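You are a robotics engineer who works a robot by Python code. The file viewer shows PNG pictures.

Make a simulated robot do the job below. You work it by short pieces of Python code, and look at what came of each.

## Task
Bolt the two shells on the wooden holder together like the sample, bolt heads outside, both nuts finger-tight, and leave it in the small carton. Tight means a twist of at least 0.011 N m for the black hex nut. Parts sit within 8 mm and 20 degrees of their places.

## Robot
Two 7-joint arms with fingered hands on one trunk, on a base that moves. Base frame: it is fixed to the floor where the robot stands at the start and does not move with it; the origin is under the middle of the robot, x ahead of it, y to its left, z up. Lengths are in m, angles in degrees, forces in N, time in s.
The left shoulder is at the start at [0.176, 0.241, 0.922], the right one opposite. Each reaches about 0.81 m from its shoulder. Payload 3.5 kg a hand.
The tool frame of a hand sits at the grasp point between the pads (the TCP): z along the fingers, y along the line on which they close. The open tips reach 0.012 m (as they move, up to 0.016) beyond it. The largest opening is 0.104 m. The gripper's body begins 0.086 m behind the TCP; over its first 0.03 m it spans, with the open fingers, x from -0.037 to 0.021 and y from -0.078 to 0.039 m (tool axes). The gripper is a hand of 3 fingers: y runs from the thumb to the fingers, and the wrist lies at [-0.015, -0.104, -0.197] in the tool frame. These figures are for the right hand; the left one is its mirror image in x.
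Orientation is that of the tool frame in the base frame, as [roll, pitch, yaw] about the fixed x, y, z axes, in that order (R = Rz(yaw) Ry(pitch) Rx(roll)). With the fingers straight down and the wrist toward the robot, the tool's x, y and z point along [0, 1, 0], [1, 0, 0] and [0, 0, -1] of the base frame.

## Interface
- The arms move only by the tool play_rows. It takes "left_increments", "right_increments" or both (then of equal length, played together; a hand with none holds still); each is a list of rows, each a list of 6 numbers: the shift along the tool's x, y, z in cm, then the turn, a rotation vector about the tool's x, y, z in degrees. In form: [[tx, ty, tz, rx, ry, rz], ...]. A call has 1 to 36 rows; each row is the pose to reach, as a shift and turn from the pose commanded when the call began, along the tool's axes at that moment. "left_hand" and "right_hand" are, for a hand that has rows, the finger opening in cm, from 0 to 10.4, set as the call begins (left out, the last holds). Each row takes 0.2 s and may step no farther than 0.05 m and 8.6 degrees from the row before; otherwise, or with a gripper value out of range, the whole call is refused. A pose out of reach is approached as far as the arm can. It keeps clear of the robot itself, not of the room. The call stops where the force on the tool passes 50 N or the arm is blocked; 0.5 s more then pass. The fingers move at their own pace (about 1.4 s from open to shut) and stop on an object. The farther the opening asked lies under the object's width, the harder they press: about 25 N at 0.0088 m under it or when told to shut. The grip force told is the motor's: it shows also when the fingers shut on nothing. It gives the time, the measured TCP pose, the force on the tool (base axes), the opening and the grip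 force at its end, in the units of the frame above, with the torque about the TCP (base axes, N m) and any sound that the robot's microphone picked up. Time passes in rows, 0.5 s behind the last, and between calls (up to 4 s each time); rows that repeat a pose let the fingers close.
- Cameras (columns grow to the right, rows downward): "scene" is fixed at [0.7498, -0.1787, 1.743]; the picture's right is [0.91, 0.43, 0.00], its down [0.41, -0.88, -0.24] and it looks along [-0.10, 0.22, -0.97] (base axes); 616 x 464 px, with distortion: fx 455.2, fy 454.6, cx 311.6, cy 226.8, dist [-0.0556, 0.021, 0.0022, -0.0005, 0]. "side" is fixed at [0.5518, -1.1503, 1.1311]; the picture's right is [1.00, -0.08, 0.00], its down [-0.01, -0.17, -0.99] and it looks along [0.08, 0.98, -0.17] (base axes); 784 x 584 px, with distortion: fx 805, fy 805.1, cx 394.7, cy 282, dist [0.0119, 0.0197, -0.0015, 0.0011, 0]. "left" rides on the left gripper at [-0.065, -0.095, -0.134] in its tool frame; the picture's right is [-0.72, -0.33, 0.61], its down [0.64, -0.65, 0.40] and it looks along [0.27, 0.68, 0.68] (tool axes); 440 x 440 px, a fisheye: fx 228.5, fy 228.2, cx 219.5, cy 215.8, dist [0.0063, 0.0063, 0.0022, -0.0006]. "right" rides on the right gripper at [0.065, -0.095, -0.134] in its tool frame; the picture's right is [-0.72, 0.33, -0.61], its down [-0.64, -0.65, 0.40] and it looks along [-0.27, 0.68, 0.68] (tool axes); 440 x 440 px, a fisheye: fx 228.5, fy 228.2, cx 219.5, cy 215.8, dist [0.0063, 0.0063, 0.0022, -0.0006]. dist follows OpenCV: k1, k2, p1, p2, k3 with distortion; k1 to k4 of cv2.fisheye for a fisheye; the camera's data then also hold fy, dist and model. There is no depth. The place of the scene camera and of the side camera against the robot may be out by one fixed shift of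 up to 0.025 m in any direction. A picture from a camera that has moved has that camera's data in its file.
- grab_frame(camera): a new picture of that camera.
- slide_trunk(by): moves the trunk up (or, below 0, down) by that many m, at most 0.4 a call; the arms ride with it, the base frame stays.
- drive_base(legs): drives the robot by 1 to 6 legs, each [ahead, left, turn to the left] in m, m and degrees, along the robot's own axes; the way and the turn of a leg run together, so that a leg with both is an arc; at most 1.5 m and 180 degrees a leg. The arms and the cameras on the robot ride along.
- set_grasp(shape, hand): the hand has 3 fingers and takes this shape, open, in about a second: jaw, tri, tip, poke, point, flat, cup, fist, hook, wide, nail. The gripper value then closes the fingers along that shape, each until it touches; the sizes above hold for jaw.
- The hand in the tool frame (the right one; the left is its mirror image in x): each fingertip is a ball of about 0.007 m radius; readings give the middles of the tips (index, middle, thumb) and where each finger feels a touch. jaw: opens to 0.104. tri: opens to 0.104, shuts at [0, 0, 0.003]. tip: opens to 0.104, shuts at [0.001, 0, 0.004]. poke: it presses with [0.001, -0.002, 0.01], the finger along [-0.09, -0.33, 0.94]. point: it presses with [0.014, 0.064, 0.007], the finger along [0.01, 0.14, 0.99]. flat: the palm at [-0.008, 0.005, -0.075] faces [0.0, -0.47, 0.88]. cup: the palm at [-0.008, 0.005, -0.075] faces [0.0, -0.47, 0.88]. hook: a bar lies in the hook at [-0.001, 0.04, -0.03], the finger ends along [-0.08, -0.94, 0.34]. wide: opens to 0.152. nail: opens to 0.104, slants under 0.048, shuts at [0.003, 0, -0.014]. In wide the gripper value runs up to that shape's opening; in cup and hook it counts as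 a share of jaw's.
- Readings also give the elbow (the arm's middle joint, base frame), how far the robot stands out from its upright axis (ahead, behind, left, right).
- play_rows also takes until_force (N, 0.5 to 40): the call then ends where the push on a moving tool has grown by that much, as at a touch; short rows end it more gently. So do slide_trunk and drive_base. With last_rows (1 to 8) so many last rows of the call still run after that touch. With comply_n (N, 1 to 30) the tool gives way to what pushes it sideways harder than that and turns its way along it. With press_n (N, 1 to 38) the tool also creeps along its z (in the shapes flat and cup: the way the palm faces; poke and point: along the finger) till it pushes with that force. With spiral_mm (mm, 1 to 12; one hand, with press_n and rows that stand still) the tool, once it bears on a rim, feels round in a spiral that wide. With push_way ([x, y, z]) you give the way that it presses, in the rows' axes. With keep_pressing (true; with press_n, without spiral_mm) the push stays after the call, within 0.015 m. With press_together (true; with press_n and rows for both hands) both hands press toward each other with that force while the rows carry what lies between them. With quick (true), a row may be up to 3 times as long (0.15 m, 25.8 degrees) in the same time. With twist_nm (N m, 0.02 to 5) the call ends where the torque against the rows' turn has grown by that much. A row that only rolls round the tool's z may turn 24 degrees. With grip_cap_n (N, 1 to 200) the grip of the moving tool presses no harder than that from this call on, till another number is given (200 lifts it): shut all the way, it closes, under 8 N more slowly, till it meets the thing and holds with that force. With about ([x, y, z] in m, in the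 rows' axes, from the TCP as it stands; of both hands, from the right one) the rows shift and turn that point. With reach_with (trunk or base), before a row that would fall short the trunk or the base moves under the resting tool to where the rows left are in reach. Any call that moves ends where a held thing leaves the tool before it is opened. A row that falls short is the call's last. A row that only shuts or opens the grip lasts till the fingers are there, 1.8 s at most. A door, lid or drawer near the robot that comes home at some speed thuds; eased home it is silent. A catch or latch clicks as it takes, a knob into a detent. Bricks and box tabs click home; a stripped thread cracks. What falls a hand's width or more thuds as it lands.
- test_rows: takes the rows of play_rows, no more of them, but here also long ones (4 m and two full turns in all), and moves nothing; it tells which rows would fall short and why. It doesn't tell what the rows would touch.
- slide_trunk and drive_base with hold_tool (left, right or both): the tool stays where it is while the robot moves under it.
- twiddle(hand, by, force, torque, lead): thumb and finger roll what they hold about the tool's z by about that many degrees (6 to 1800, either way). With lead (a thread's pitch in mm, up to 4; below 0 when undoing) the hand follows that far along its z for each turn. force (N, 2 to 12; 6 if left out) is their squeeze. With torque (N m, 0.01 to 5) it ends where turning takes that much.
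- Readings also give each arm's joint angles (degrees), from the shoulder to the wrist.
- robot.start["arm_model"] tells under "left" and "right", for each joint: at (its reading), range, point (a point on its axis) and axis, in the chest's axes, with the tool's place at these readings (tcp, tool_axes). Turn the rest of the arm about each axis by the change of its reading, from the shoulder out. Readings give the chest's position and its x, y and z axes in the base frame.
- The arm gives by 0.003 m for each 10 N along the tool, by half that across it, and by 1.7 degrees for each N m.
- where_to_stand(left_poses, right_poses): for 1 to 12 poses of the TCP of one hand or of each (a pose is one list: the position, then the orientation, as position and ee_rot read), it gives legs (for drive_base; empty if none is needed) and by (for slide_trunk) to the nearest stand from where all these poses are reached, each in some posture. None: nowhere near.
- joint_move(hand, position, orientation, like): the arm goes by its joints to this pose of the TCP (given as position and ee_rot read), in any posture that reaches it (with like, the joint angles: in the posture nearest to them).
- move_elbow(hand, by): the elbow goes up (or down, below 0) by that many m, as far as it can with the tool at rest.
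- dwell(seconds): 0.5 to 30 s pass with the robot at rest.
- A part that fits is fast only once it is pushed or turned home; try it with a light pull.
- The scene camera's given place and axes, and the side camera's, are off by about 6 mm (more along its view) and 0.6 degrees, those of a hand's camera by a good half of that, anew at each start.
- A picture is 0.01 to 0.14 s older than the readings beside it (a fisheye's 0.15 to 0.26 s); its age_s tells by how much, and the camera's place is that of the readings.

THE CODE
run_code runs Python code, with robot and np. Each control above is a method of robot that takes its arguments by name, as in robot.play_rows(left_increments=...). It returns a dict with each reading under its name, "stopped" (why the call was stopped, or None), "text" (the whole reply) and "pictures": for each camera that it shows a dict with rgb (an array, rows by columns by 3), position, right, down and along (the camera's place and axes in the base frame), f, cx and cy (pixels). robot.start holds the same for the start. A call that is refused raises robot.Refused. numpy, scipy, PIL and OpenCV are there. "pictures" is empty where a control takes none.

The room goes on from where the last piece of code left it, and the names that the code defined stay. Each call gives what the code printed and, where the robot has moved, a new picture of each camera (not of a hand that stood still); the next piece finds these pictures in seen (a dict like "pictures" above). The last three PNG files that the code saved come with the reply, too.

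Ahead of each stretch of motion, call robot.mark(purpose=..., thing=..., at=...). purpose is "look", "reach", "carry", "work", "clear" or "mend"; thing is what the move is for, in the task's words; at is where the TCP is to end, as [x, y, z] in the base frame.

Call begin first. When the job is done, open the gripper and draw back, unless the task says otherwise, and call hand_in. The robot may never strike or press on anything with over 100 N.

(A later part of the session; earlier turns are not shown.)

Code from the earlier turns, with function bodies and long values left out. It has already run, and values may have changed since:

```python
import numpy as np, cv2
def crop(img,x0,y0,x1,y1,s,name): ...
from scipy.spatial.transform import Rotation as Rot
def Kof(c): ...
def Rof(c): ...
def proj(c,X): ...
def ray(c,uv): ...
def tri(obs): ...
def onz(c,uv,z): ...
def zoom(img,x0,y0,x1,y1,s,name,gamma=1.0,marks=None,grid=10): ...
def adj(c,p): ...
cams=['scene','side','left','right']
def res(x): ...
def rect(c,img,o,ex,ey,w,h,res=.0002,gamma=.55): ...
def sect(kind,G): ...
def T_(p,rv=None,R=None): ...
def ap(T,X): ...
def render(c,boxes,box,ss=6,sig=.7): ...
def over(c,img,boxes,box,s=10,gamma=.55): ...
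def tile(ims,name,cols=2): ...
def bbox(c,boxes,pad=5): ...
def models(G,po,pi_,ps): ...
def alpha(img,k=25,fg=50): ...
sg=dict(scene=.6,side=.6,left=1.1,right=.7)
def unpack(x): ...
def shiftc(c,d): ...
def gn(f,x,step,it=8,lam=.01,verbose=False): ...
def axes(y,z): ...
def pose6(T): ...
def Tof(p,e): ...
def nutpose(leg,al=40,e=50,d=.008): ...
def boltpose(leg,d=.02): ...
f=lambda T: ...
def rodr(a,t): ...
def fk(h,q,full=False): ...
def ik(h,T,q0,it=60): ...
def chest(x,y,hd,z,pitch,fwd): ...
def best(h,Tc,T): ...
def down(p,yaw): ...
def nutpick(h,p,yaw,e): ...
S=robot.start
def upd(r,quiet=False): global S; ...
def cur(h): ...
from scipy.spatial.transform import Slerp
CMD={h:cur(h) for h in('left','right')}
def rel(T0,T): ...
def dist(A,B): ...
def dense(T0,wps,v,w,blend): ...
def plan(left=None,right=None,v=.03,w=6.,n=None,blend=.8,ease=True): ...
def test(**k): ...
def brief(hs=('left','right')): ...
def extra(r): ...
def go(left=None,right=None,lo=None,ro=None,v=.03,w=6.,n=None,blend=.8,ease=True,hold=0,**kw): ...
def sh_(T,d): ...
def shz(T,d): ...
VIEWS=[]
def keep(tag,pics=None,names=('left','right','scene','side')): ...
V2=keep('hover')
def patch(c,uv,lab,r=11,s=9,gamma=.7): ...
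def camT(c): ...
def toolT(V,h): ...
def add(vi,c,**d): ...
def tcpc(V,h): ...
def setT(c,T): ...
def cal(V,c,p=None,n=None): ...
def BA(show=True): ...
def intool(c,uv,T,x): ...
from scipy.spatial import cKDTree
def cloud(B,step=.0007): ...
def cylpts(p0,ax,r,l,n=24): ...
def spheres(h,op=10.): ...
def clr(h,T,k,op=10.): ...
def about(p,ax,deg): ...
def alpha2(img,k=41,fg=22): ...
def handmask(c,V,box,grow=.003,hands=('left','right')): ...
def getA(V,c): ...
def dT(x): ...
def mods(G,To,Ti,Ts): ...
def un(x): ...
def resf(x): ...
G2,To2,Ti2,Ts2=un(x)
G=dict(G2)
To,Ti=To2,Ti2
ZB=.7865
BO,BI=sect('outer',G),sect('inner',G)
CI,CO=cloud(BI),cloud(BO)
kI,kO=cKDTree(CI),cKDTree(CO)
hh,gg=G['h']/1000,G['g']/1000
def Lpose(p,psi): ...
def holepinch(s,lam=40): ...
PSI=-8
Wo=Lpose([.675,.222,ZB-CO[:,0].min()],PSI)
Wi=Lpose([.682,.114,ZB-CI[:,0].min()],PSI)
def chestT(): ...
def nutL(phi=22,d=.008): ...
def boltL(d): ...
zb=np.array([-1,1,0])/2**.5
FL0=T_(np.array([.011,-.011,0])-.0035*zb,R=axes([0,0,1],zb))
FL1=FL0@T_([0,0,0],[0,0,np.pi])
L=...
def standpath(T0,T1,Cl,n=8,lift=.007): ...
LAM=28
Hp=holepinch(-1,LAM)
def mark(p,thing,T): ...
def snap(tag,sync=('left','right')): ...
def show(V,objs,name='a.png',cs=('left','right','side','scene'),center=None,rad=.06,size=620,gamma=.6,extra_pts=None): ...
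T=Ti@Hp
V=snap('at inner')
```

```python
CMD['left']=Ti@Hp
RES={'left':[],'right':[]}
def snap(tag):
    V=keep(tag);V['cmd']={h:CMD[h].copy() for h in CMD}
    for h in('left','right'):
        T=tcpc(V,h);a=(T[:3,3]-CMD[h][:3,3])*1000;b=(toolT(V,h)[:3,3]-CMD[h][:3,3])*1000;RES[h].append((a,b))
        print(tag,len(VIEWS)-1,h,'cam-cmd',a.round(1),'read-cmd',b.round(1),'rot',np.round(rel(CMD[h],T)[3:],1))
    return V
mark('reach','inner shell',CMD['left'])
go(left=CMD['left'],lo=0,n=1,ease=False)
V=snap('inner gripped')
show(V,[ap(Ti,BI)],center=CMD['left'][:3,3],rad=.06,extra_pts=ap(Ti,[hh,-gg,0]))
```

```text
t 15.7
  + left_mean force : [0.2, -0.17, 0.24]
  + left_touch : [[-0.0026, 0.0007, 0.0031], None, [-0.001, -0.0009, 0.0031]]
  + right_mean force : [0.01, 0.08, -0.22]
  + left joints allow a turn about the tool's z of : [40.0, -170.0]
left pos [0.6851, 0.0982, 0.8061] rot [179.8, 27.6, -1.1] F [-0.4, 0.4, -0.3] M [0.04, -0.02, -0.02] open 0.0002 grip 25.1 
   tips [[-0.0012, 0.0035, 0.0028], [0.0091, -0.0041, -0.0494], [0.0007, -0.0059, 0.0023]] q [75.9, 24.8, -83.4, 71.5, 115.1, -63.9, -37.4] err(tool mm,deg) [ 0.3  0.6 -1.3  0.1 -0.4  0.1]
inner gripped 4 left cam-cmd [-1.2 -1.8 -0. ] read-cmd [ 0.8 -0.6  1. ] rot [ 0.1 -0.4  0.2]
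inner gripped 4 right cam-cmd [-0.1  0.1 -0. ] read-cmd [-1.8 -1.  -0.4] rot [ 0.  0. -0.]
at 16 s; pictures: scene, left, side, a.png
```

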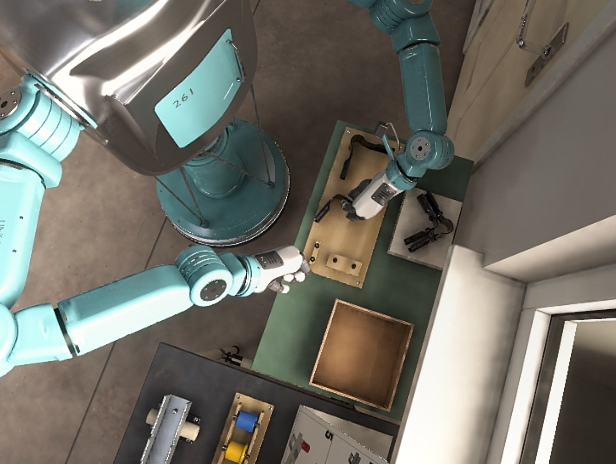

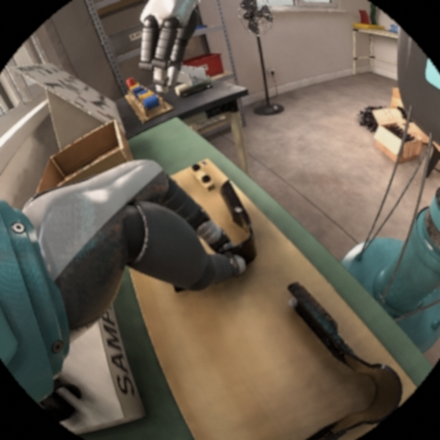

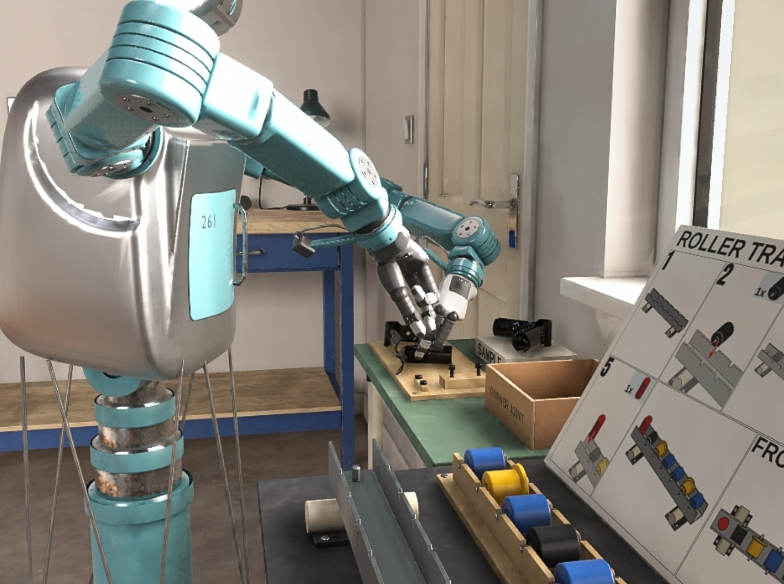

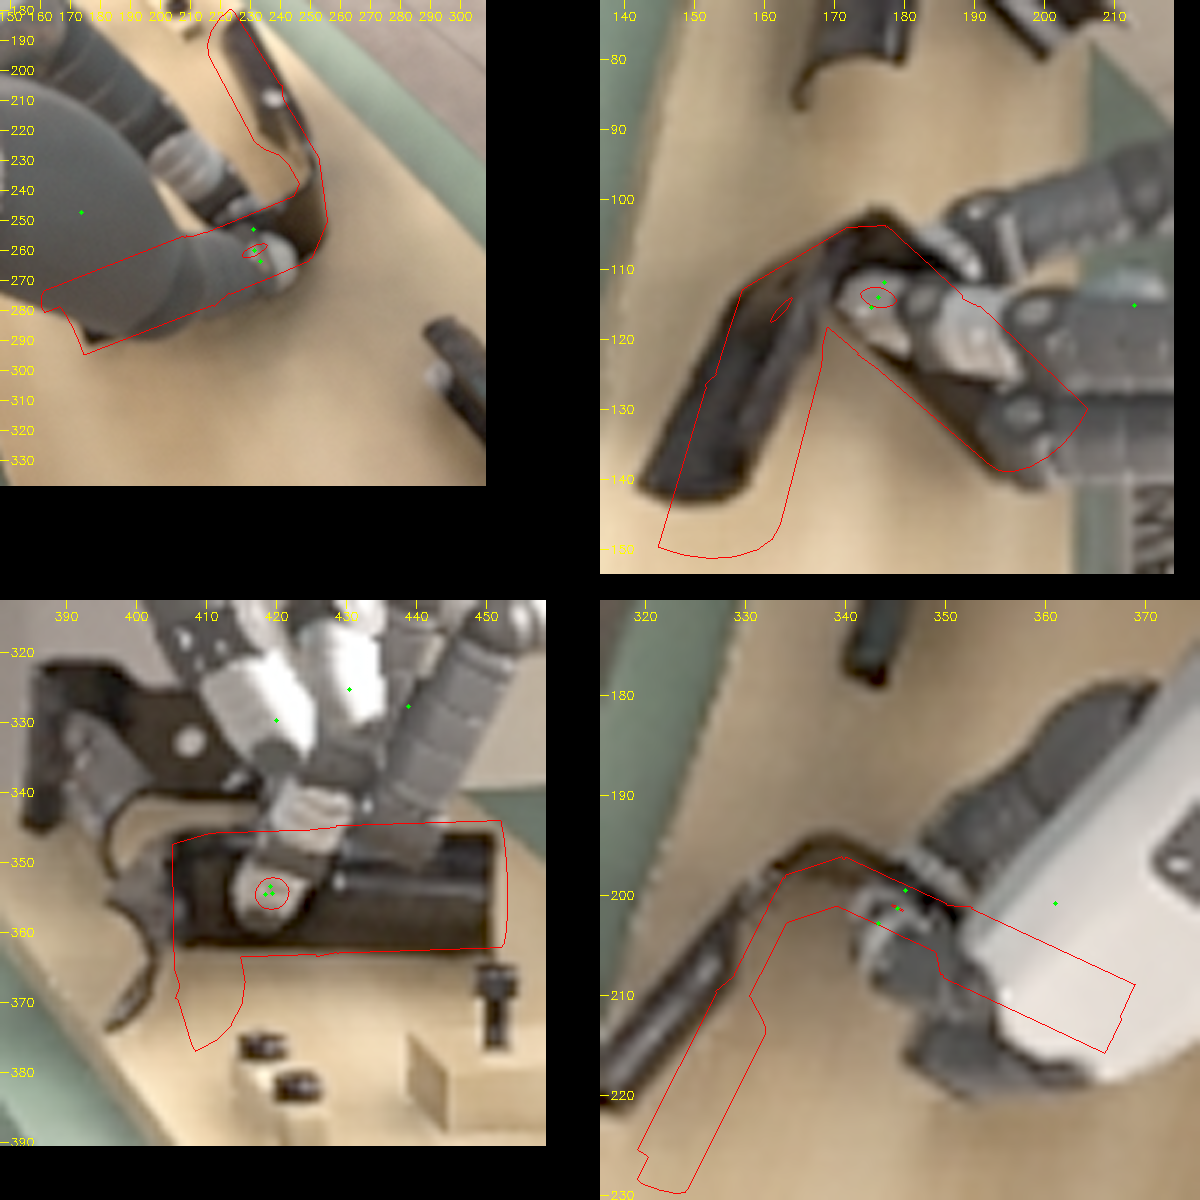

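```python
def occl(c,V,box,Bw,grow=.002,hands=('left','right')):
    # weight 0 where a finger may be in front of or beside the part
    return handmask(c,V,box,grow,hands)
def fit(V,objs,cs=('left','right','side','scene'),static=(),it=10,pad=7,noise=.0008,prior=None,masks=None,wts=None,verbose=True):
    # objs: list of (boxes, T0); static: list of world boxes
    n=len(objs);hc=[c for c in cs if c in('left','right')];items=[]
    for cn in cs:
        c=cal(V,cn);grp=[[ap(T,B) for B,T in objs]]+[[s] for s in static if cn in hc]
        for gi,g_ in enumerate(grp):
            try:b=bbox(c,g_,pad)
            except:continue
            if b[2]-b[0]<6 or b[3]-b[1]<6:continue
            W=handmask(c,V,b,.002)
            if cn in hc:
                yy,xx=np.mgrid[b[1]:b[3],b[0]:b[2]];W*=np.hypot(xx-219.5,yy-215.8)<252
            for (x0,y0,x1,y1) in (masks or {}).get(cn,[]):W[max(0,y0-b[1]):max(0,y1-b[1]),max(0,x0-b[0]):max(0,x1-b[0])]=0
            near=cv2.dilate((render(c,g_,b,2,.3)>.05).astype(np.uint8),np.ones((2*pad-1,2*pad-1),np.uint8));W*=near
            items.append((cn,gi,b,getA(V,cn)[b[1]:b[3],b[0]:b[2]],W*(wts or {}).get(cn,1 if cn not in hc else .7)))
    cen=[B.reshape(-1,3).mean(0) for B,T in objs]
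    def Ts(x):return [T@T_(cen[i],[0,0,0])@dT(x[6*i:6*i+6])@T_(-cen[i],[0,0,0]) for i,(B,T) in enumerate(objs)]
    def cam(x,cn):return cal(V,cn,None,x[6*n+3*hc.index(cn):][:3]*.001 if cn in hc else None)
    def f(x):
        M=[ap(T,B) for (B,_),T in zip(objs,Ts(x))];r=[]
        for cn,gi,b,A,W in items:r.append(((render(cam(x,cn),M+list(static),b,6,sg[cn])-A)*W).ravel())
        r.append(x[6*n:]*.001/noise*.6);r.append(x[:6*n]*(.02 if prior is None else np.array(prior)))
        return np.concatenate(r)
    x=np.zeros(6*n+3*len(hc));x,r=gn(f,x,np.ones(len(x))*.9,it);x,r=gn(f,x,np.ones(len(x))*.35,4)
    for cn in hc:V['n',cn]=x[6*n+3*hc.index(cn):][:3]*.001
    if verbose:print('fit',(r**2).sum().round(1),'moved',x[:6*n].round(1),'cam offs',x[6*n:].round(1))
    return Ts(x)
_cal=cal
def cal(V,c,p=None,n=None):
    if n is None and p is None:n=V.get(('n',c))
    return _cal(V,c,p,n)
def tcpv(V,h):return sh_(tcpc(V,h),V.get(('n',h),np.zeros(3)))
def pp(T):return np.r_[(T[:3,3]*1000).round(1),Rot.from_matrix(T[:3,:3]).as_euler('xyz',degrees=True).round(1)]
T0=Ti@about([hh,-gg,0],[0,0,1],-12)@about([hh,-gg,0],[1,0,0],-4)
Ti1,=fit(V,[(BI,T0)],static=[ap(To,BO)]);print(pp(Ti1),ap(Ti1,CI)[:,2].min(),ap(np.linalg.inv(CMD['left'])@Ti1,[hh,-gg,0])*1000)
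show(V,[ap(Ti1,BI),ap(To,BO)],center=ap(Ti1,[.025,-.025,0]),rad=.07)
```

```text
fit 1147.1 moved [ 0.5  4.5 -1.1  3.6  3.2  3.9] cam offs [-1.7  2.5 -4.5 -0.7  2.1 -1.5]
[ 6.553e+02  1.145e+02  8.029e+02  1.000e-01  3.000e+00 -8.500e+00] 0.7836081442818623 [ 0.49047645 -4.8776314   3.89075467]
at 16 s; pictures: a.png
```

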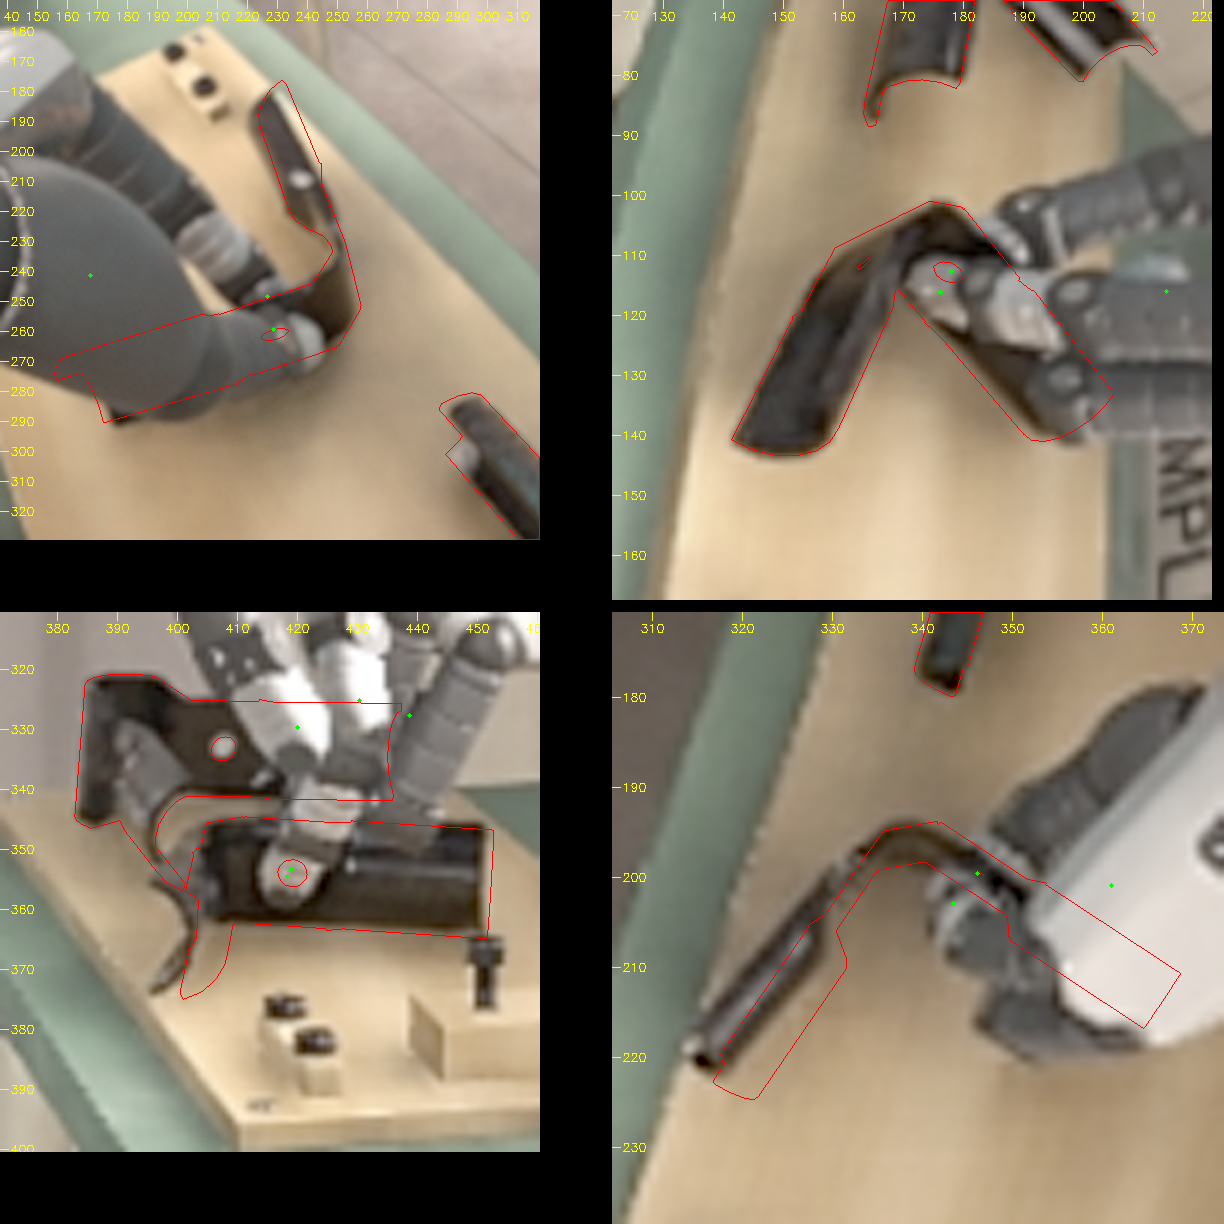

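```python
def fit(V,objs,cs=('left','right','side','scene'),static=(),it=6,pad=8,noise=.0008,prior=None,masks=None,wts=None,verbose=True,levels=(2.5,1.,0)):
    n=len(objs);hc=[c for c in cs if c in('left','right')]
    cen=[B.reshape(-1,3).mean(0) for B,T in objs]
    def Ts(x):return [T@T_(cen[i],[0,0,0])@dT(x[6*i:6*i+6])@T_(-cen[i],[0,0,0]) for i,(B,T) in enumerate(objs)]
    def cam(x,cn):return cal(V,cn,None,x[6*n+3*hc.index(cn):][:3]*.001 if cn in hc else None)
    x=np.zeros(6*n+3*len(hc))
    for lv in levels:
        items=[];pd=int(3+2*lv)
        for cn in cs:
            c=cam(x,cn);grp=[[ap(T,B) for (B,_),T in zip(objs,Ts(x))]]+[[s] for s in static if cn in hc]
            for g_ in grp:
                b=bbox(c,g_,pd+2)
                if b[2]-b[0]<6 or b[3]-b[1]<6:continue
                W=handmask(c,V,b,.0015)
                if cn in hc:
                    yy,xx=np.mgrid[b[1]:b[3],b[0]:b[2]];W*=np.hypot(xx-219.5,yy-215.8)<252
                for (x0,y0,x1,y1) in (masks or {}).get(cn,[]):W[max(0,y0-b[1]):max(0,y1-b[1]),max(0,x0-b[0]):max(0,x1-b[0])]=0
                W*=cv2.dilate((render(c,g_,b,2,.3)>.05).astype(np.uint8),np.ones((2*pd+1,2*pd+1),np.uint8))
                items.append((cn,b,getA(V,cn)[b[1]:b[3],b[0]:b[2]],W*(wts or {}).get(cn,1 if cn not in hc else .6)))
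        def f(x):
            M=[ap(T,B) for (B,_),T in zip(objs,Ts(x))]+list(static);r=[]
            for cn,b,A,W in items:
                d=(render(cam(x,cn),M,b,3 if lv else 6,sg[cn])-A)*W
                r.append((cv2.GaussianBlur(d,(0,0),lv) if lv else d).ravel())
            r.append(np.repeat(x[6*n:]*.001/noise*.25,25));r.append(np.repeat(x[:6*n]*(.005 if prior is None else np.array(prior)),25))
            return np.concatenate(r)
        x,r=gn(f,x,np.ones(len(x))*(.4+.4*lv),it)
    for cn in hc:V['n',cn]=x[6*n+3*hc.index(cn):][:3]*.001
    if verbose:print('fit',(r**2).sum().round(1),'moved',x[:6*n].round(1),'cam offs',x[6*n:].round(1))
    return Ts(x)
np.set_printoptions(suppress=True,linewidth=160)
T0=Ti@about([hh,-gg,0],[0,0,1],-14)@about([hh,-gg,0],[1,0,0],-4)
Ti1,=fit(V,[(BI,T0)],static=[ap(To,BO)]);print(pp(Ti1),ap(Ti1,CI)[:,2].min(),ap(np.linalg.inv(CMD['left'])@Ti1,[hh,-gg,0])*1000)
show(V,[ap(Ti1,BI),ap(To,BO)],center=ap(Ti1,[.025,-.025,0]),rad=.07)
```

```text
fit 865.8 moved [ 1.7  2.7 -0.2  2.8  3.9  5.7] cam offs [-0.7  1.9 -1.7 -0.6  0.1 -0.4]
[655.6 112.8 804.   -0.7   3.9  -8.4] 0.7835513107491218 [ 0.41300972 -3.1891771   3.08367062]
at 16 s; pictures: a.png
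```

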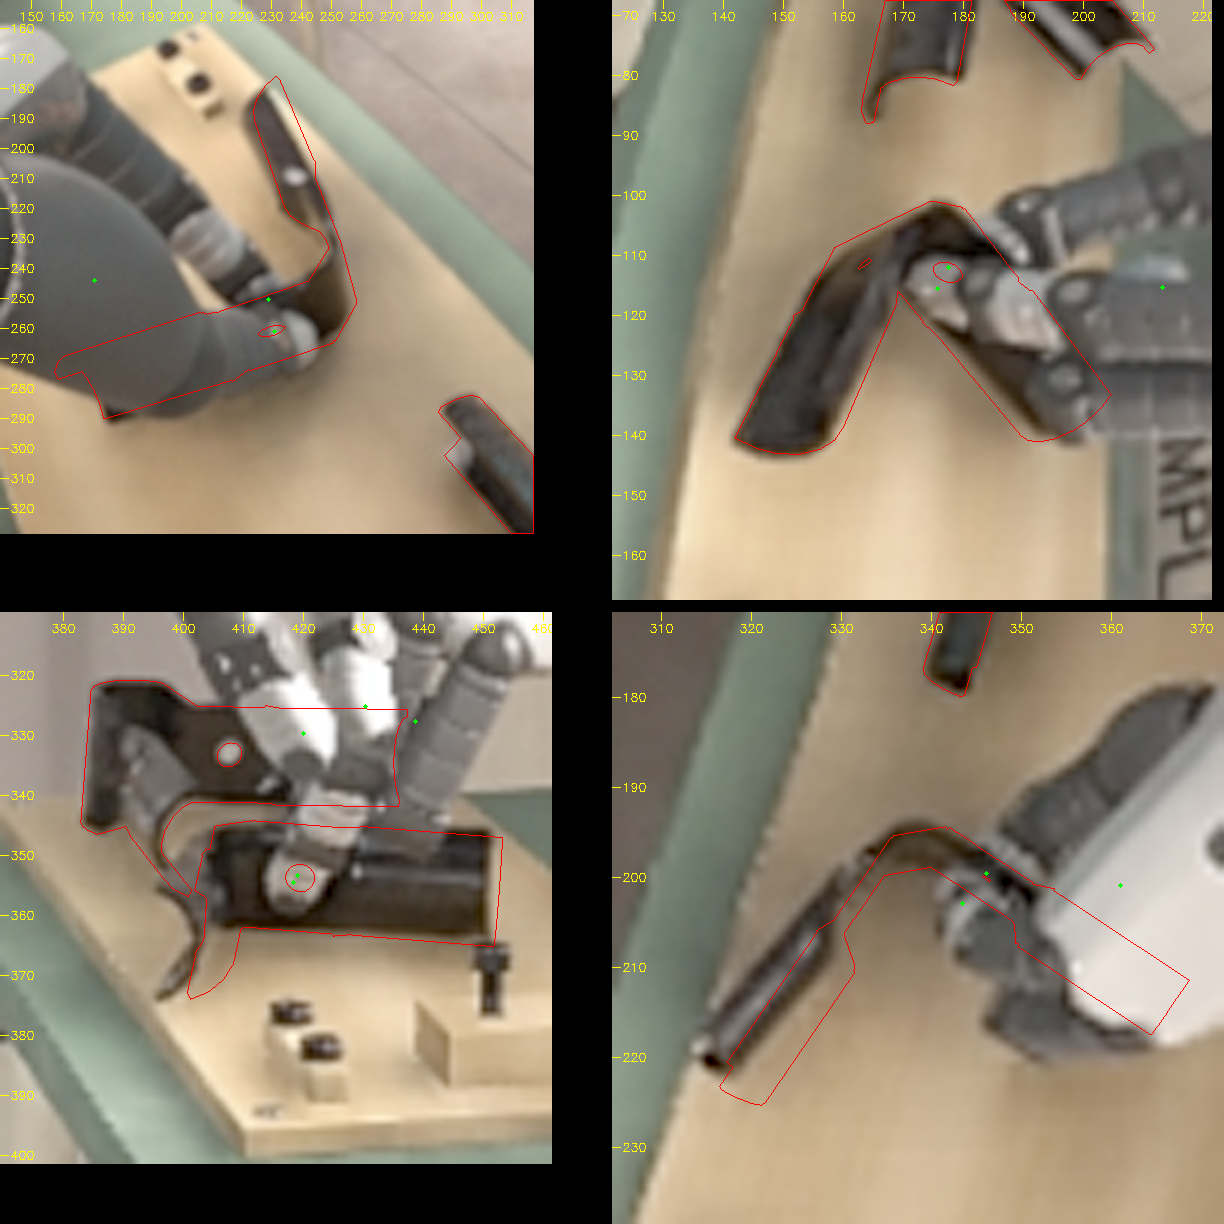

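```python
r=robot.grab_frame(camera='left');print(r['text']);upd(r,True)
V=snap('inner gripped 2')
print([(c,V[c]['age_s']) for c in cams])
Ti1,=fit(V,[(BI,T0)],static=[ap(To,BO)]);print(pp(Ti1),ap(Ti1,CI)[:,2].min(),ap(np.linalg.inv(CMD['left'])@Ti1,[hh,-gg,0])*1000)
show(V,[ap(Ti1,BI),ap(To,BO)],center=ap(Ti1,[.025,-.025,0]),rad=.07)
```

```text
taken
inner gripped 2 5 left cam-cmd [-1.2 -1.8 -0. ] read-cmd [ 0.8 -0.6  1. ] rot [ 0.1 -0.4  0.2]
inner gripped 2 5 right cam-cmd [-0.1  0.1 -0. ] read-cmd [-1.8 -1.  -0.4] rot [ 0.  0. -0.]
[('scene', 0.039), ('side', 0.015), ('left', 0.26), ('right', 0.217)]
fit 859.1 moved [ 1.7  2.4 -0.3  2.7  3.2  6.1] cam offs [-0.7  1.9 -1.6 -0.5  0.  -0.3]
[655.3 112.4 803.6  -0.8   3.2  -8. ] 0.7840930083495824 [ 0.24728151 -3.04193807  3.24652888]
at 16 s; pictures: a.png
```

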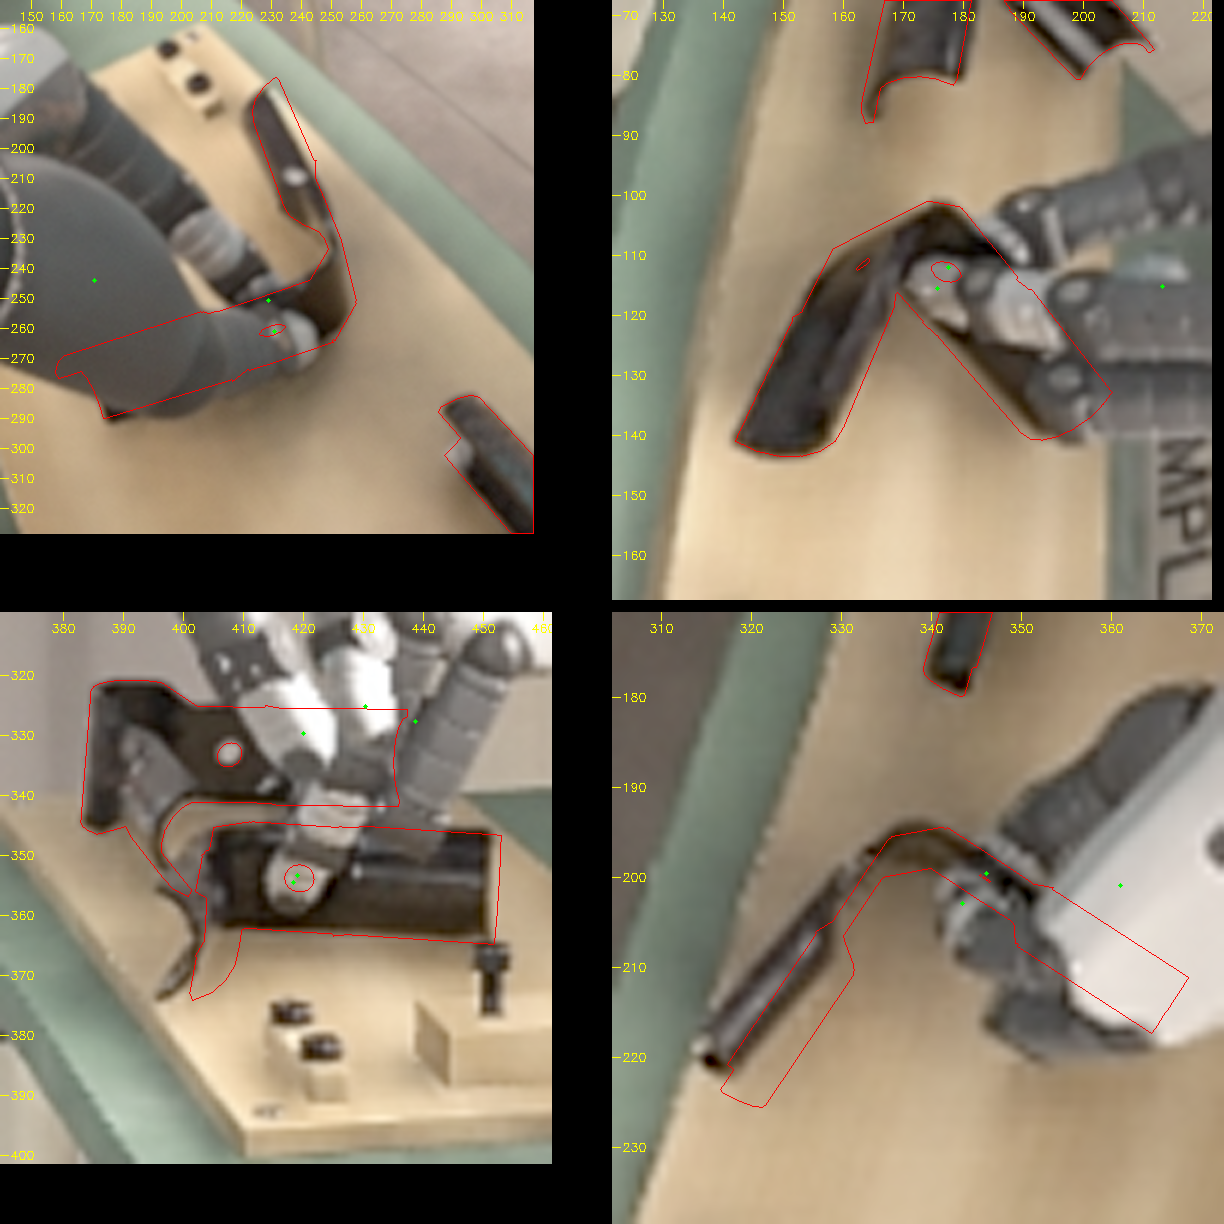

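```python
go(left=CMD['left'],n=1,ease=False,grip_cap_n=10)
V=snap('inner gripped 3')
Ti1,=fit(V,[(BI,T0)],static=[ap(To,BO)]);print(pp(Ti1),ap(Ti1,CI)[:,2].min(),ap(np.linalg.inv(CMD['left'])@Ti1,[hh,-gg,0])*1000)
show(V,[ap(Ti1,BI),ap(To,BO)],center=ap(Ti1,[.025,-.025,0]),rad=.07)
```

```text
t 16.5
  + left_mean force : [-0.39, 0.3, 0.08]
  + left_touch : [[-0.0008, 0.0013, 0.003], None, [-0.001, -0.0006, 0.004]]
  + right_mean force : [0.04, -0.01, 0.08]
  + left joints allow a turn about the tool's z of : [40.0, -170.0]
left pos [0.6852, 0.0981, 0.8066] rot [179.8, 27.6, -1.2] F [-1.0, -0.4, 2.1] M [0.03, 0.01, -0.06] open 0.0001 grip 11.0 
   tips [[-0.0026, 0.0035, 0.0037], [0.0092, -0.0024, -0.057], [0.0007, -0.0059, 0.0023]] q [75.9, 24.8, -83.4, 71.5, 115.1, -63.9, -37.4] err(tool mm,deg) [ 0.1  0.7 -1.8  0.2 -0.4  0.2]
inner gripped 3 6 left cam-cmd [-1.2 -1.8  0.5] read-cmd [ 0.9 -0.7  1.5] rot [ 0.1 -0.4  0.2]
inner gripped 3 6 right cam-cmd [-0.1  0.1  0. ] read-cmd [-1.7 -1.1 -0.4] rot [0. 0. 0.]
fit 705.3 moved [-1.6  1.3 -0.6  3.3  1.3 -1.6] cam offs [-0.   1.2 -0.4 -1.2 -0.1 -0.5]
[656.1 114.8 802.5  -0.2   0.6 -16.7] 0.7866484286749874 [-0.75535536 -1.3525053   3.60986706]
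at 16 s; pictures: scene, side, a.png
```

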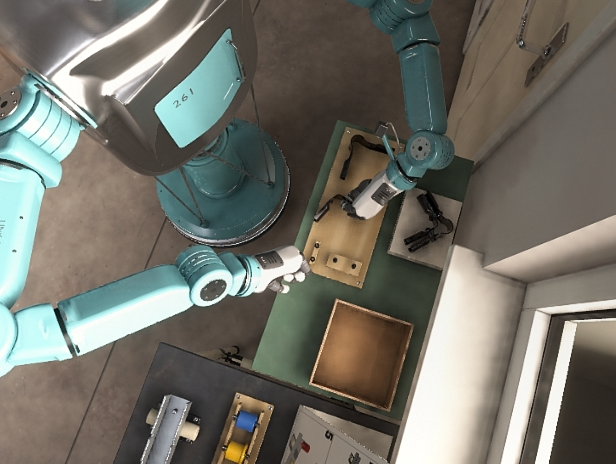

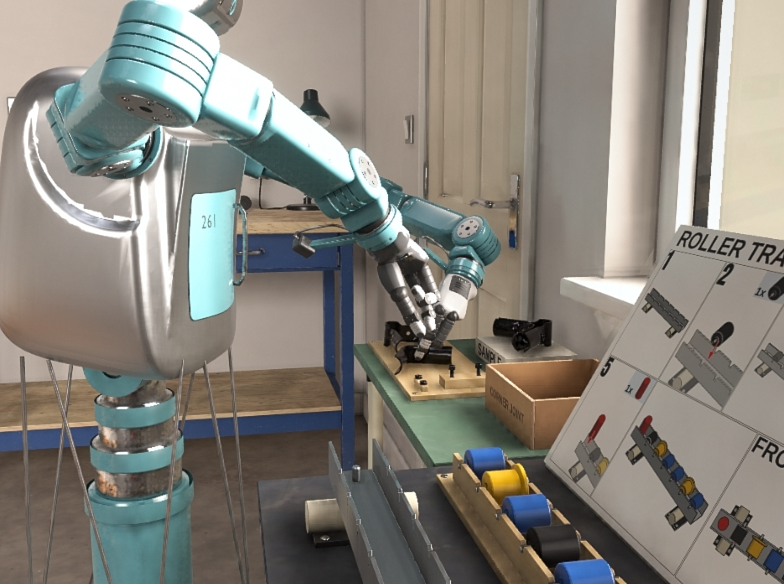

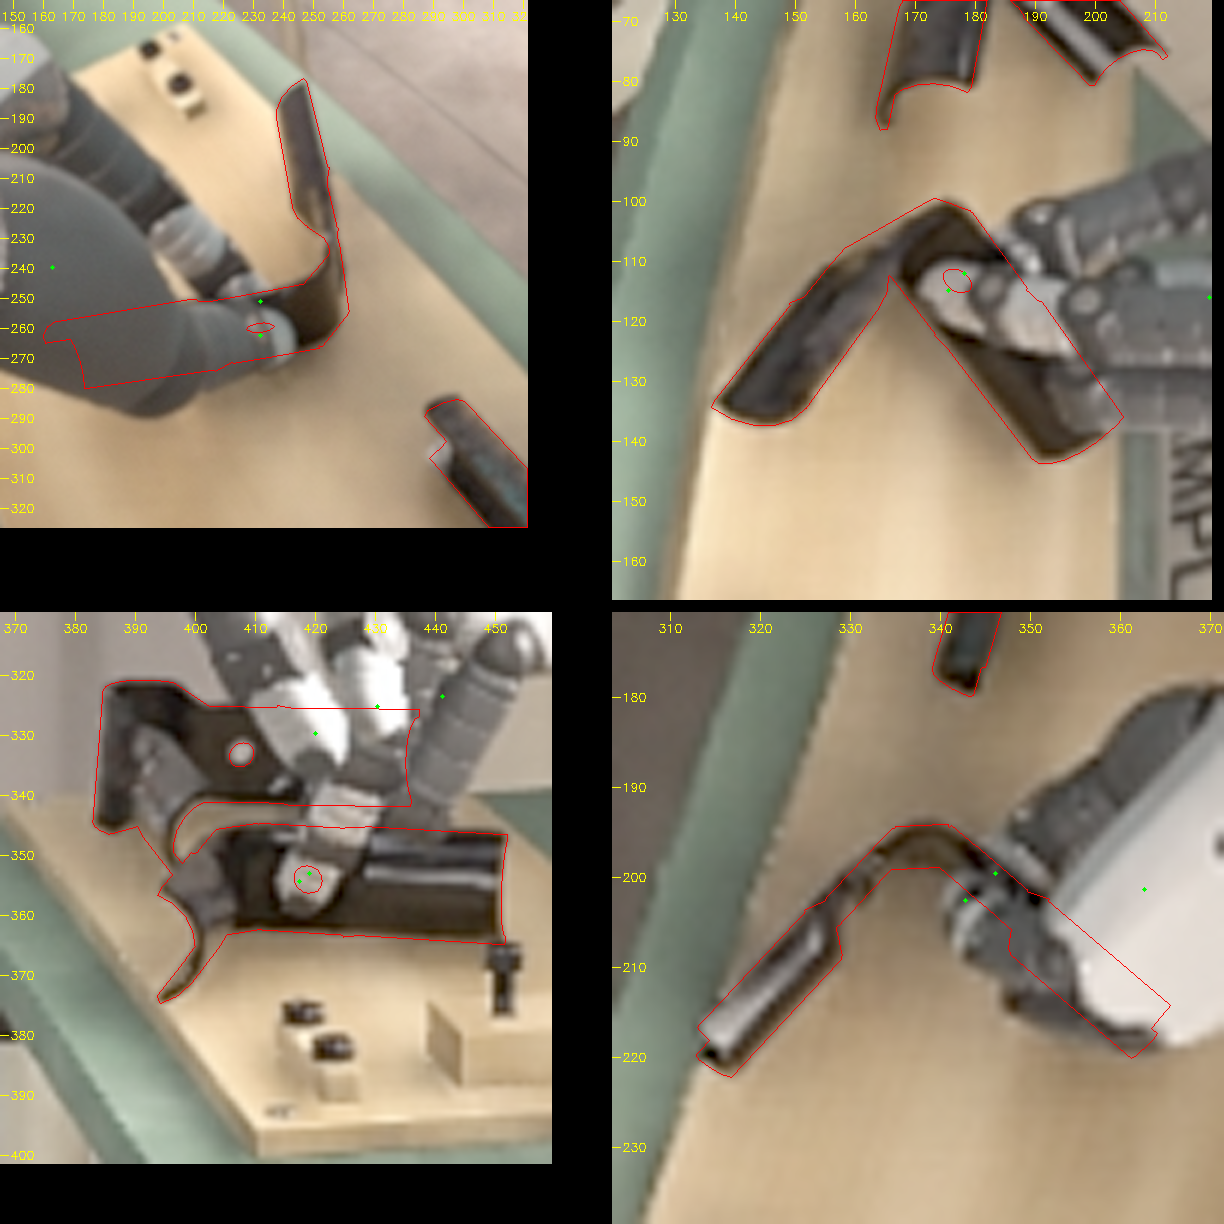

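```python
Gi=np.linalg.inv(CMD['left'])@Ti1   # shell in tool
path=[T@np.linalg.inv(Gi) for T in standpath(Ti1,Wi,CI,lift=.008)]
print([round(float(clr('left',T,kO,0)[1])-ZB*1000,1) for T in path],pp(path[-1]))
o=test(left=path,v=.012,w=6)
if 'every row is in reach' in o['text']:
    mark('carry','inner shell',path[-1]);go(left=path,v=.012,w=6,blend=.5,hold=1)
    V=snap('inner up');Ti2_,=fit(V,[(BI,CMD['left']@Gi)],static=[ap(To,BO)]);print(pp(Ti2_),np.round(rel(CMD['left']@Gi,Ti2_),2),ap(Ti2_,CI)[:,2].min())
    show(V,[ap(Ti2_,BI),ap(To,BO)],center=ap(Ti2_,[.035,-.035,0]),rad=.07)
```

```text
[16.0, 20.5, 24.9, 28.1, 30.0, 30.5, 29.7, 27.8, 24.6] [678.1 107.2 822.1 147.6 -59.4  20.5]
20 every row is in reach
left fingertips at the last pose, as now bent (base frame): [[0.678, 0.101, 0.82], [0.632, 0.125, 0.853], [0.679, 0.111, 0.82]]
t 21.0
  + left_touch : [[-0.0012, 0.0017, 0.003], None, [-0.0022, -0.0013, 0.0032]]
  + left joints allow a turn about the tool's z of : [210.0, -110.0]
left pos [0.6778, 0.1064, 0.8233] rot [147.1, -59.1, 20.6] F [-0.3, 0.0, -1.1] M [0.02, 0.02, 0.0] open 0.0001 grip 9.3 
   tips [[-0.0022, 0.0032, 0.0041], [0.009, -0.0017, -0.059], [-0.0006, -0.0052, 0.0021]] q [31.1, 41.7, -70.5, 122.0, -40.3, -32.6, 15.9] err(tool mm,deg) [ 0.7  1.1 -0.6 -0.4 -0.2 -0.2]
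inner up 7 left cam-cmd [-1.4 -0.3  0.3] read-cmd [-0.3 -0.8  1.2] rot [-0.4 -0.2 -0.2]
inner up 7 right cam-cmd [-0.   0.1 -0. ] read-cmd [-1.7 -1.1 -0.4] rot [-0.  0.  0.]
fit 1410.0 moved [-3.3  0.5  2.   1.6  0.5  2.7] cam offs [-0.3  1.1 -2.6 -0.6 -0.2 -1.1]
[679.  113.6 786.  -78.2 -86.8  72. ] [-0.45 -0.08  0.3   1.86  0.6   3.13] 0.7918673824832836
at 21 s; pictures: scene, left, side, a.png
```

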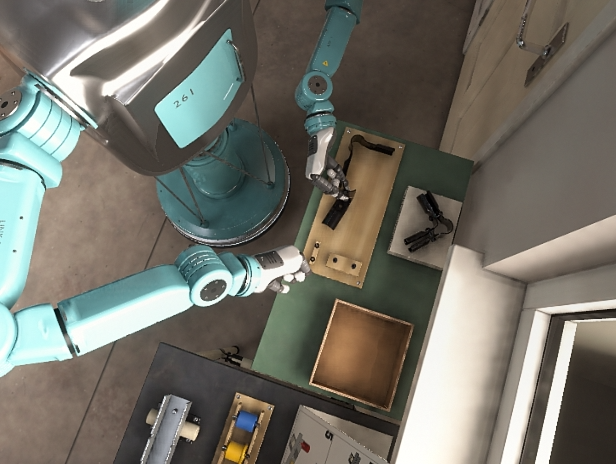

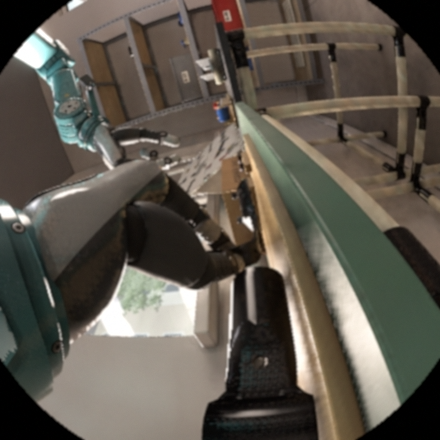

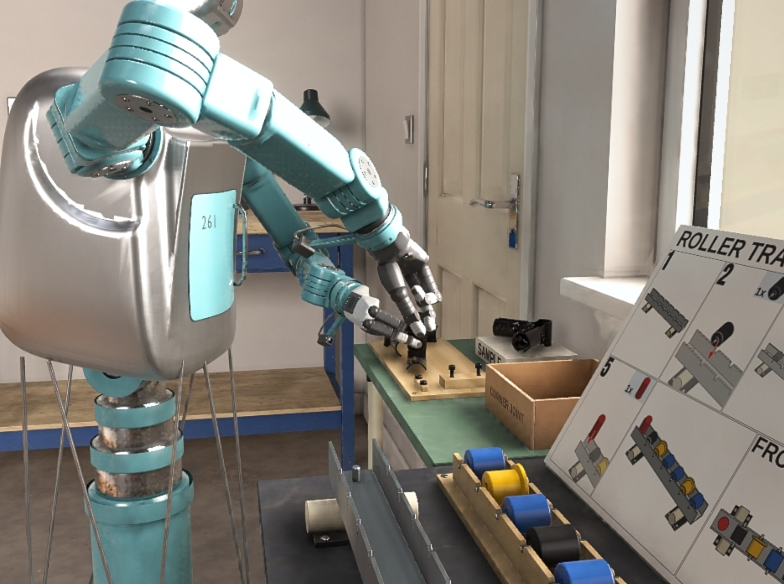

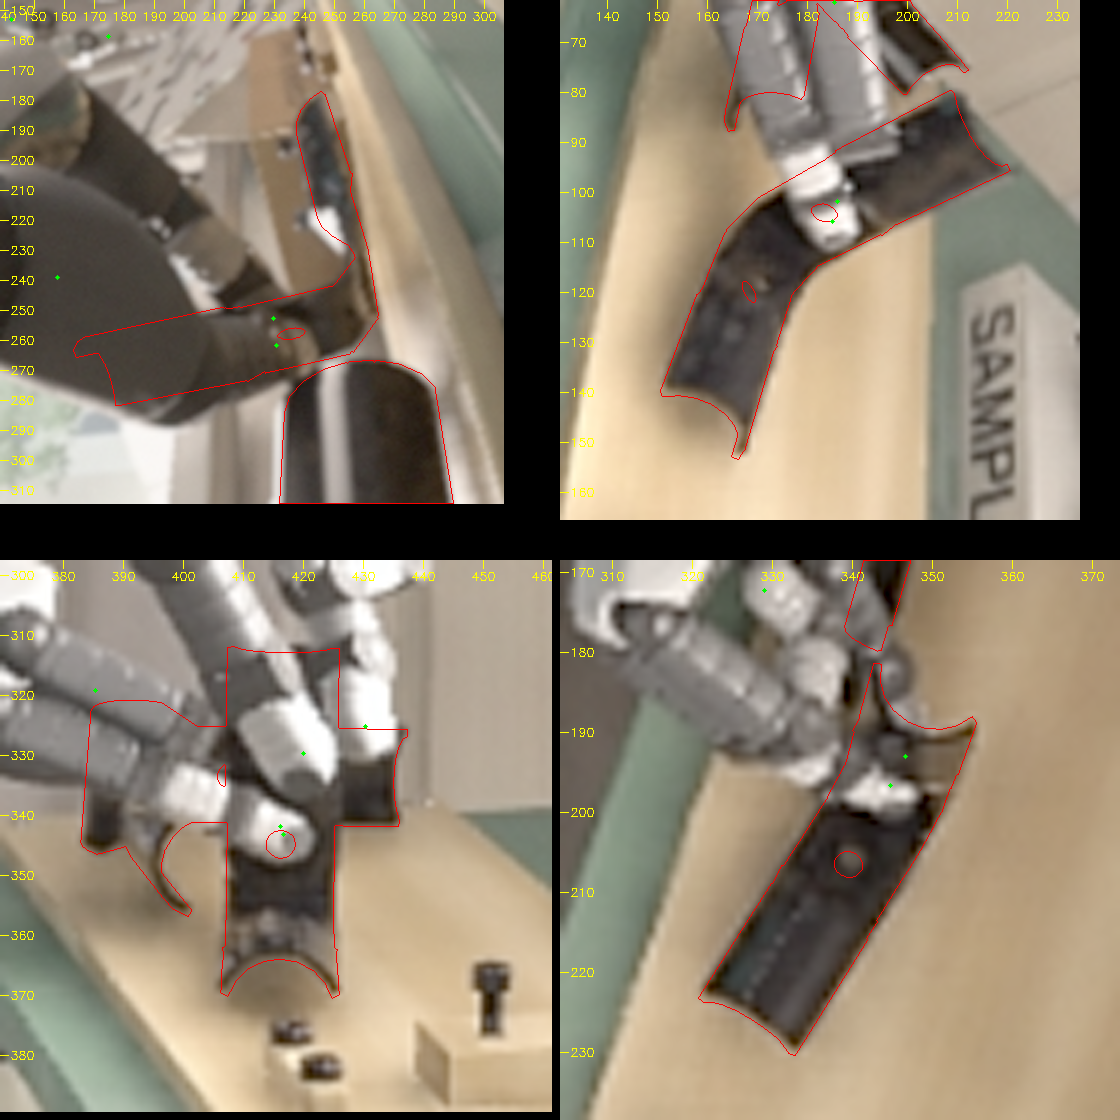

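```python
Gi=np.linalg.inv(CMD['left'])@Ti2_
T=sh_(CMD['left'],[0,0,-.0085]);mark('carry','inner shell',T);C0=CMD['left'].copy()
r=go(left=T,n=6,ease=False,until_force=1.5)
print(r['text']);print((cur('left')[:3,3]-C0[:3,3])*1000)
V=snap('inner down');Ti3,=fit(V,[(BI,CMD['left']@Gi)],static=[ap(To,BO)],cs=('right','side','scene'));print(pp(Ti3),np.round(rel(Wi,Ti3),2),ap(Ti3,CI)[:,2].min())
show(V,[ap(Ti3,BI),ap(To,BO)],center=ap(Ti3,[.035,-.035,0]),rad=.07)
```

```text
t 22.8
  + left_touch : [[-0.0006, 0.002, 0.0028], None, [-0.0009, -0.001, 0.0032]]
  + left joints allow a turn about the tool's z of : [210.0, -110.0]
  + stopped in row 6 (left hand) : the force on the tool changed by as much as was asked; the commanded pose now lies on the row's line, as far along as the tool got
STOPPED: stopped in row 6 (left hand): the force on the tool changed by as much as was asked; the commanded pose now lies on the row's line, as far along as the tool got
left pos [0.6763, 0.1067, 0.8151] rot [147.1, -59.1, 20.6] F [0.6, -0.8, 0.6] M [-0.01, 0.01, 0.01] open 0.0001 grip 10.0 
   tips [[-0.0022, 0.0032, 0.0041], [0.009, -0.0017, -0.059], [0.0003, -0.0052, 0.0023]] q [30.1, 41.3, -69.9, 120.7, -41.7, -31.6, 16.8] err(tool mm,deg) [ 0.  0.  0.  0.  0. -0.]
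t: 22.8
left_position: [0.6763, 0.1067, 0.8151]
left_ee_rot: [147.1, -59.1, 20.6]
left_ft_force: [0.6, -0.8, 0.6]
left_ft_torque: [-0.01, 0.01, 0.01]
left_opening: 0.0001
left_grip_force: 10.0
left_shape: tip
left_fingertips: [[-0.0022, 0.0032, 0.0041], [0.009, -0.0017, -0.059], [0.0003, -0.0052, 0.0023]]
left_touch: [[-0.0006, 0.002, 0.0028], -, [-0.0009, -0.001, 0.0032]]
left_joint angles: [30.1, 41.3, -69.9, 120.7, -41.7, -31.6, 16.8]
left_elbow: [0.4761, 0.5304, 0.9228]
right_position: [0.6637, -0.1142, 0.897]
right_ee_rot: [179.7, 21.9, 149.8]
right_ft_force: [-0.3, 0.3, -0.7]
right_ft_torque: [0.0, 0.02, -0.02]
right_opening: 0.0213
right_grip_force: 0.0
right_shape: tip
right_fingertips: [[0.0004, 0.0171, 0.0042], [-0.0093, -0.0038, -0.0475], [0.0, -0.0174, 0.0032]]
right_joint angles: [121.7, 54.7, -129.1, 123.8, -120.2, 28.1, -172.9]
right_elbow: [0.3873, -0.3595, 1.1989]
left joints allow a turn about the tool's z of: [210.0, -110.0]
trunk travel left (down, up): [-0.244, 0.51]
robot x, y, heading: [0.2153, 0.16, -11.8]
stands out: [0.515, 0.24, 0.488, 0.547]
chest position: [0.2819, 0.1446, 1.15]
chest axes: [[0.9632, -0.2026, -0.1766], [0.2059, 0.9786, 0.0], [0.1728, -0.0363, 0.9843]]
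stopped in row 6 (left hand): the force on the tool changed by as much as was asked; the commanded pose now lies on the row's line, as far along as the tool got
[-1.82314053 -0.50767522 -7.02009423]
inner down 8 left cam-cmd [0.5 0.1 0.3] read-cmd [0. 0. 0.] rot [-0.  -0.1  0. ]
inner down 8 right cam-cmd [-0.2  0.2 -0.1] read-cmd [-1.8 -1.  -0.4] rot [0. 0. 0.]
fit 101.1 moved [ 3.   1.1 -2.  -0.2 -1.  -3.6] cam offs [-0.5 -0.1 -0.6]
[ 679.9  115.6  783.6  115.3  -89.3 -121.8] [ 0.06  0.13  0.23  1.42 -0.31 -0.68] 0.7864743778321523
at 23 s; pictures: scene, left, side, a.png
```

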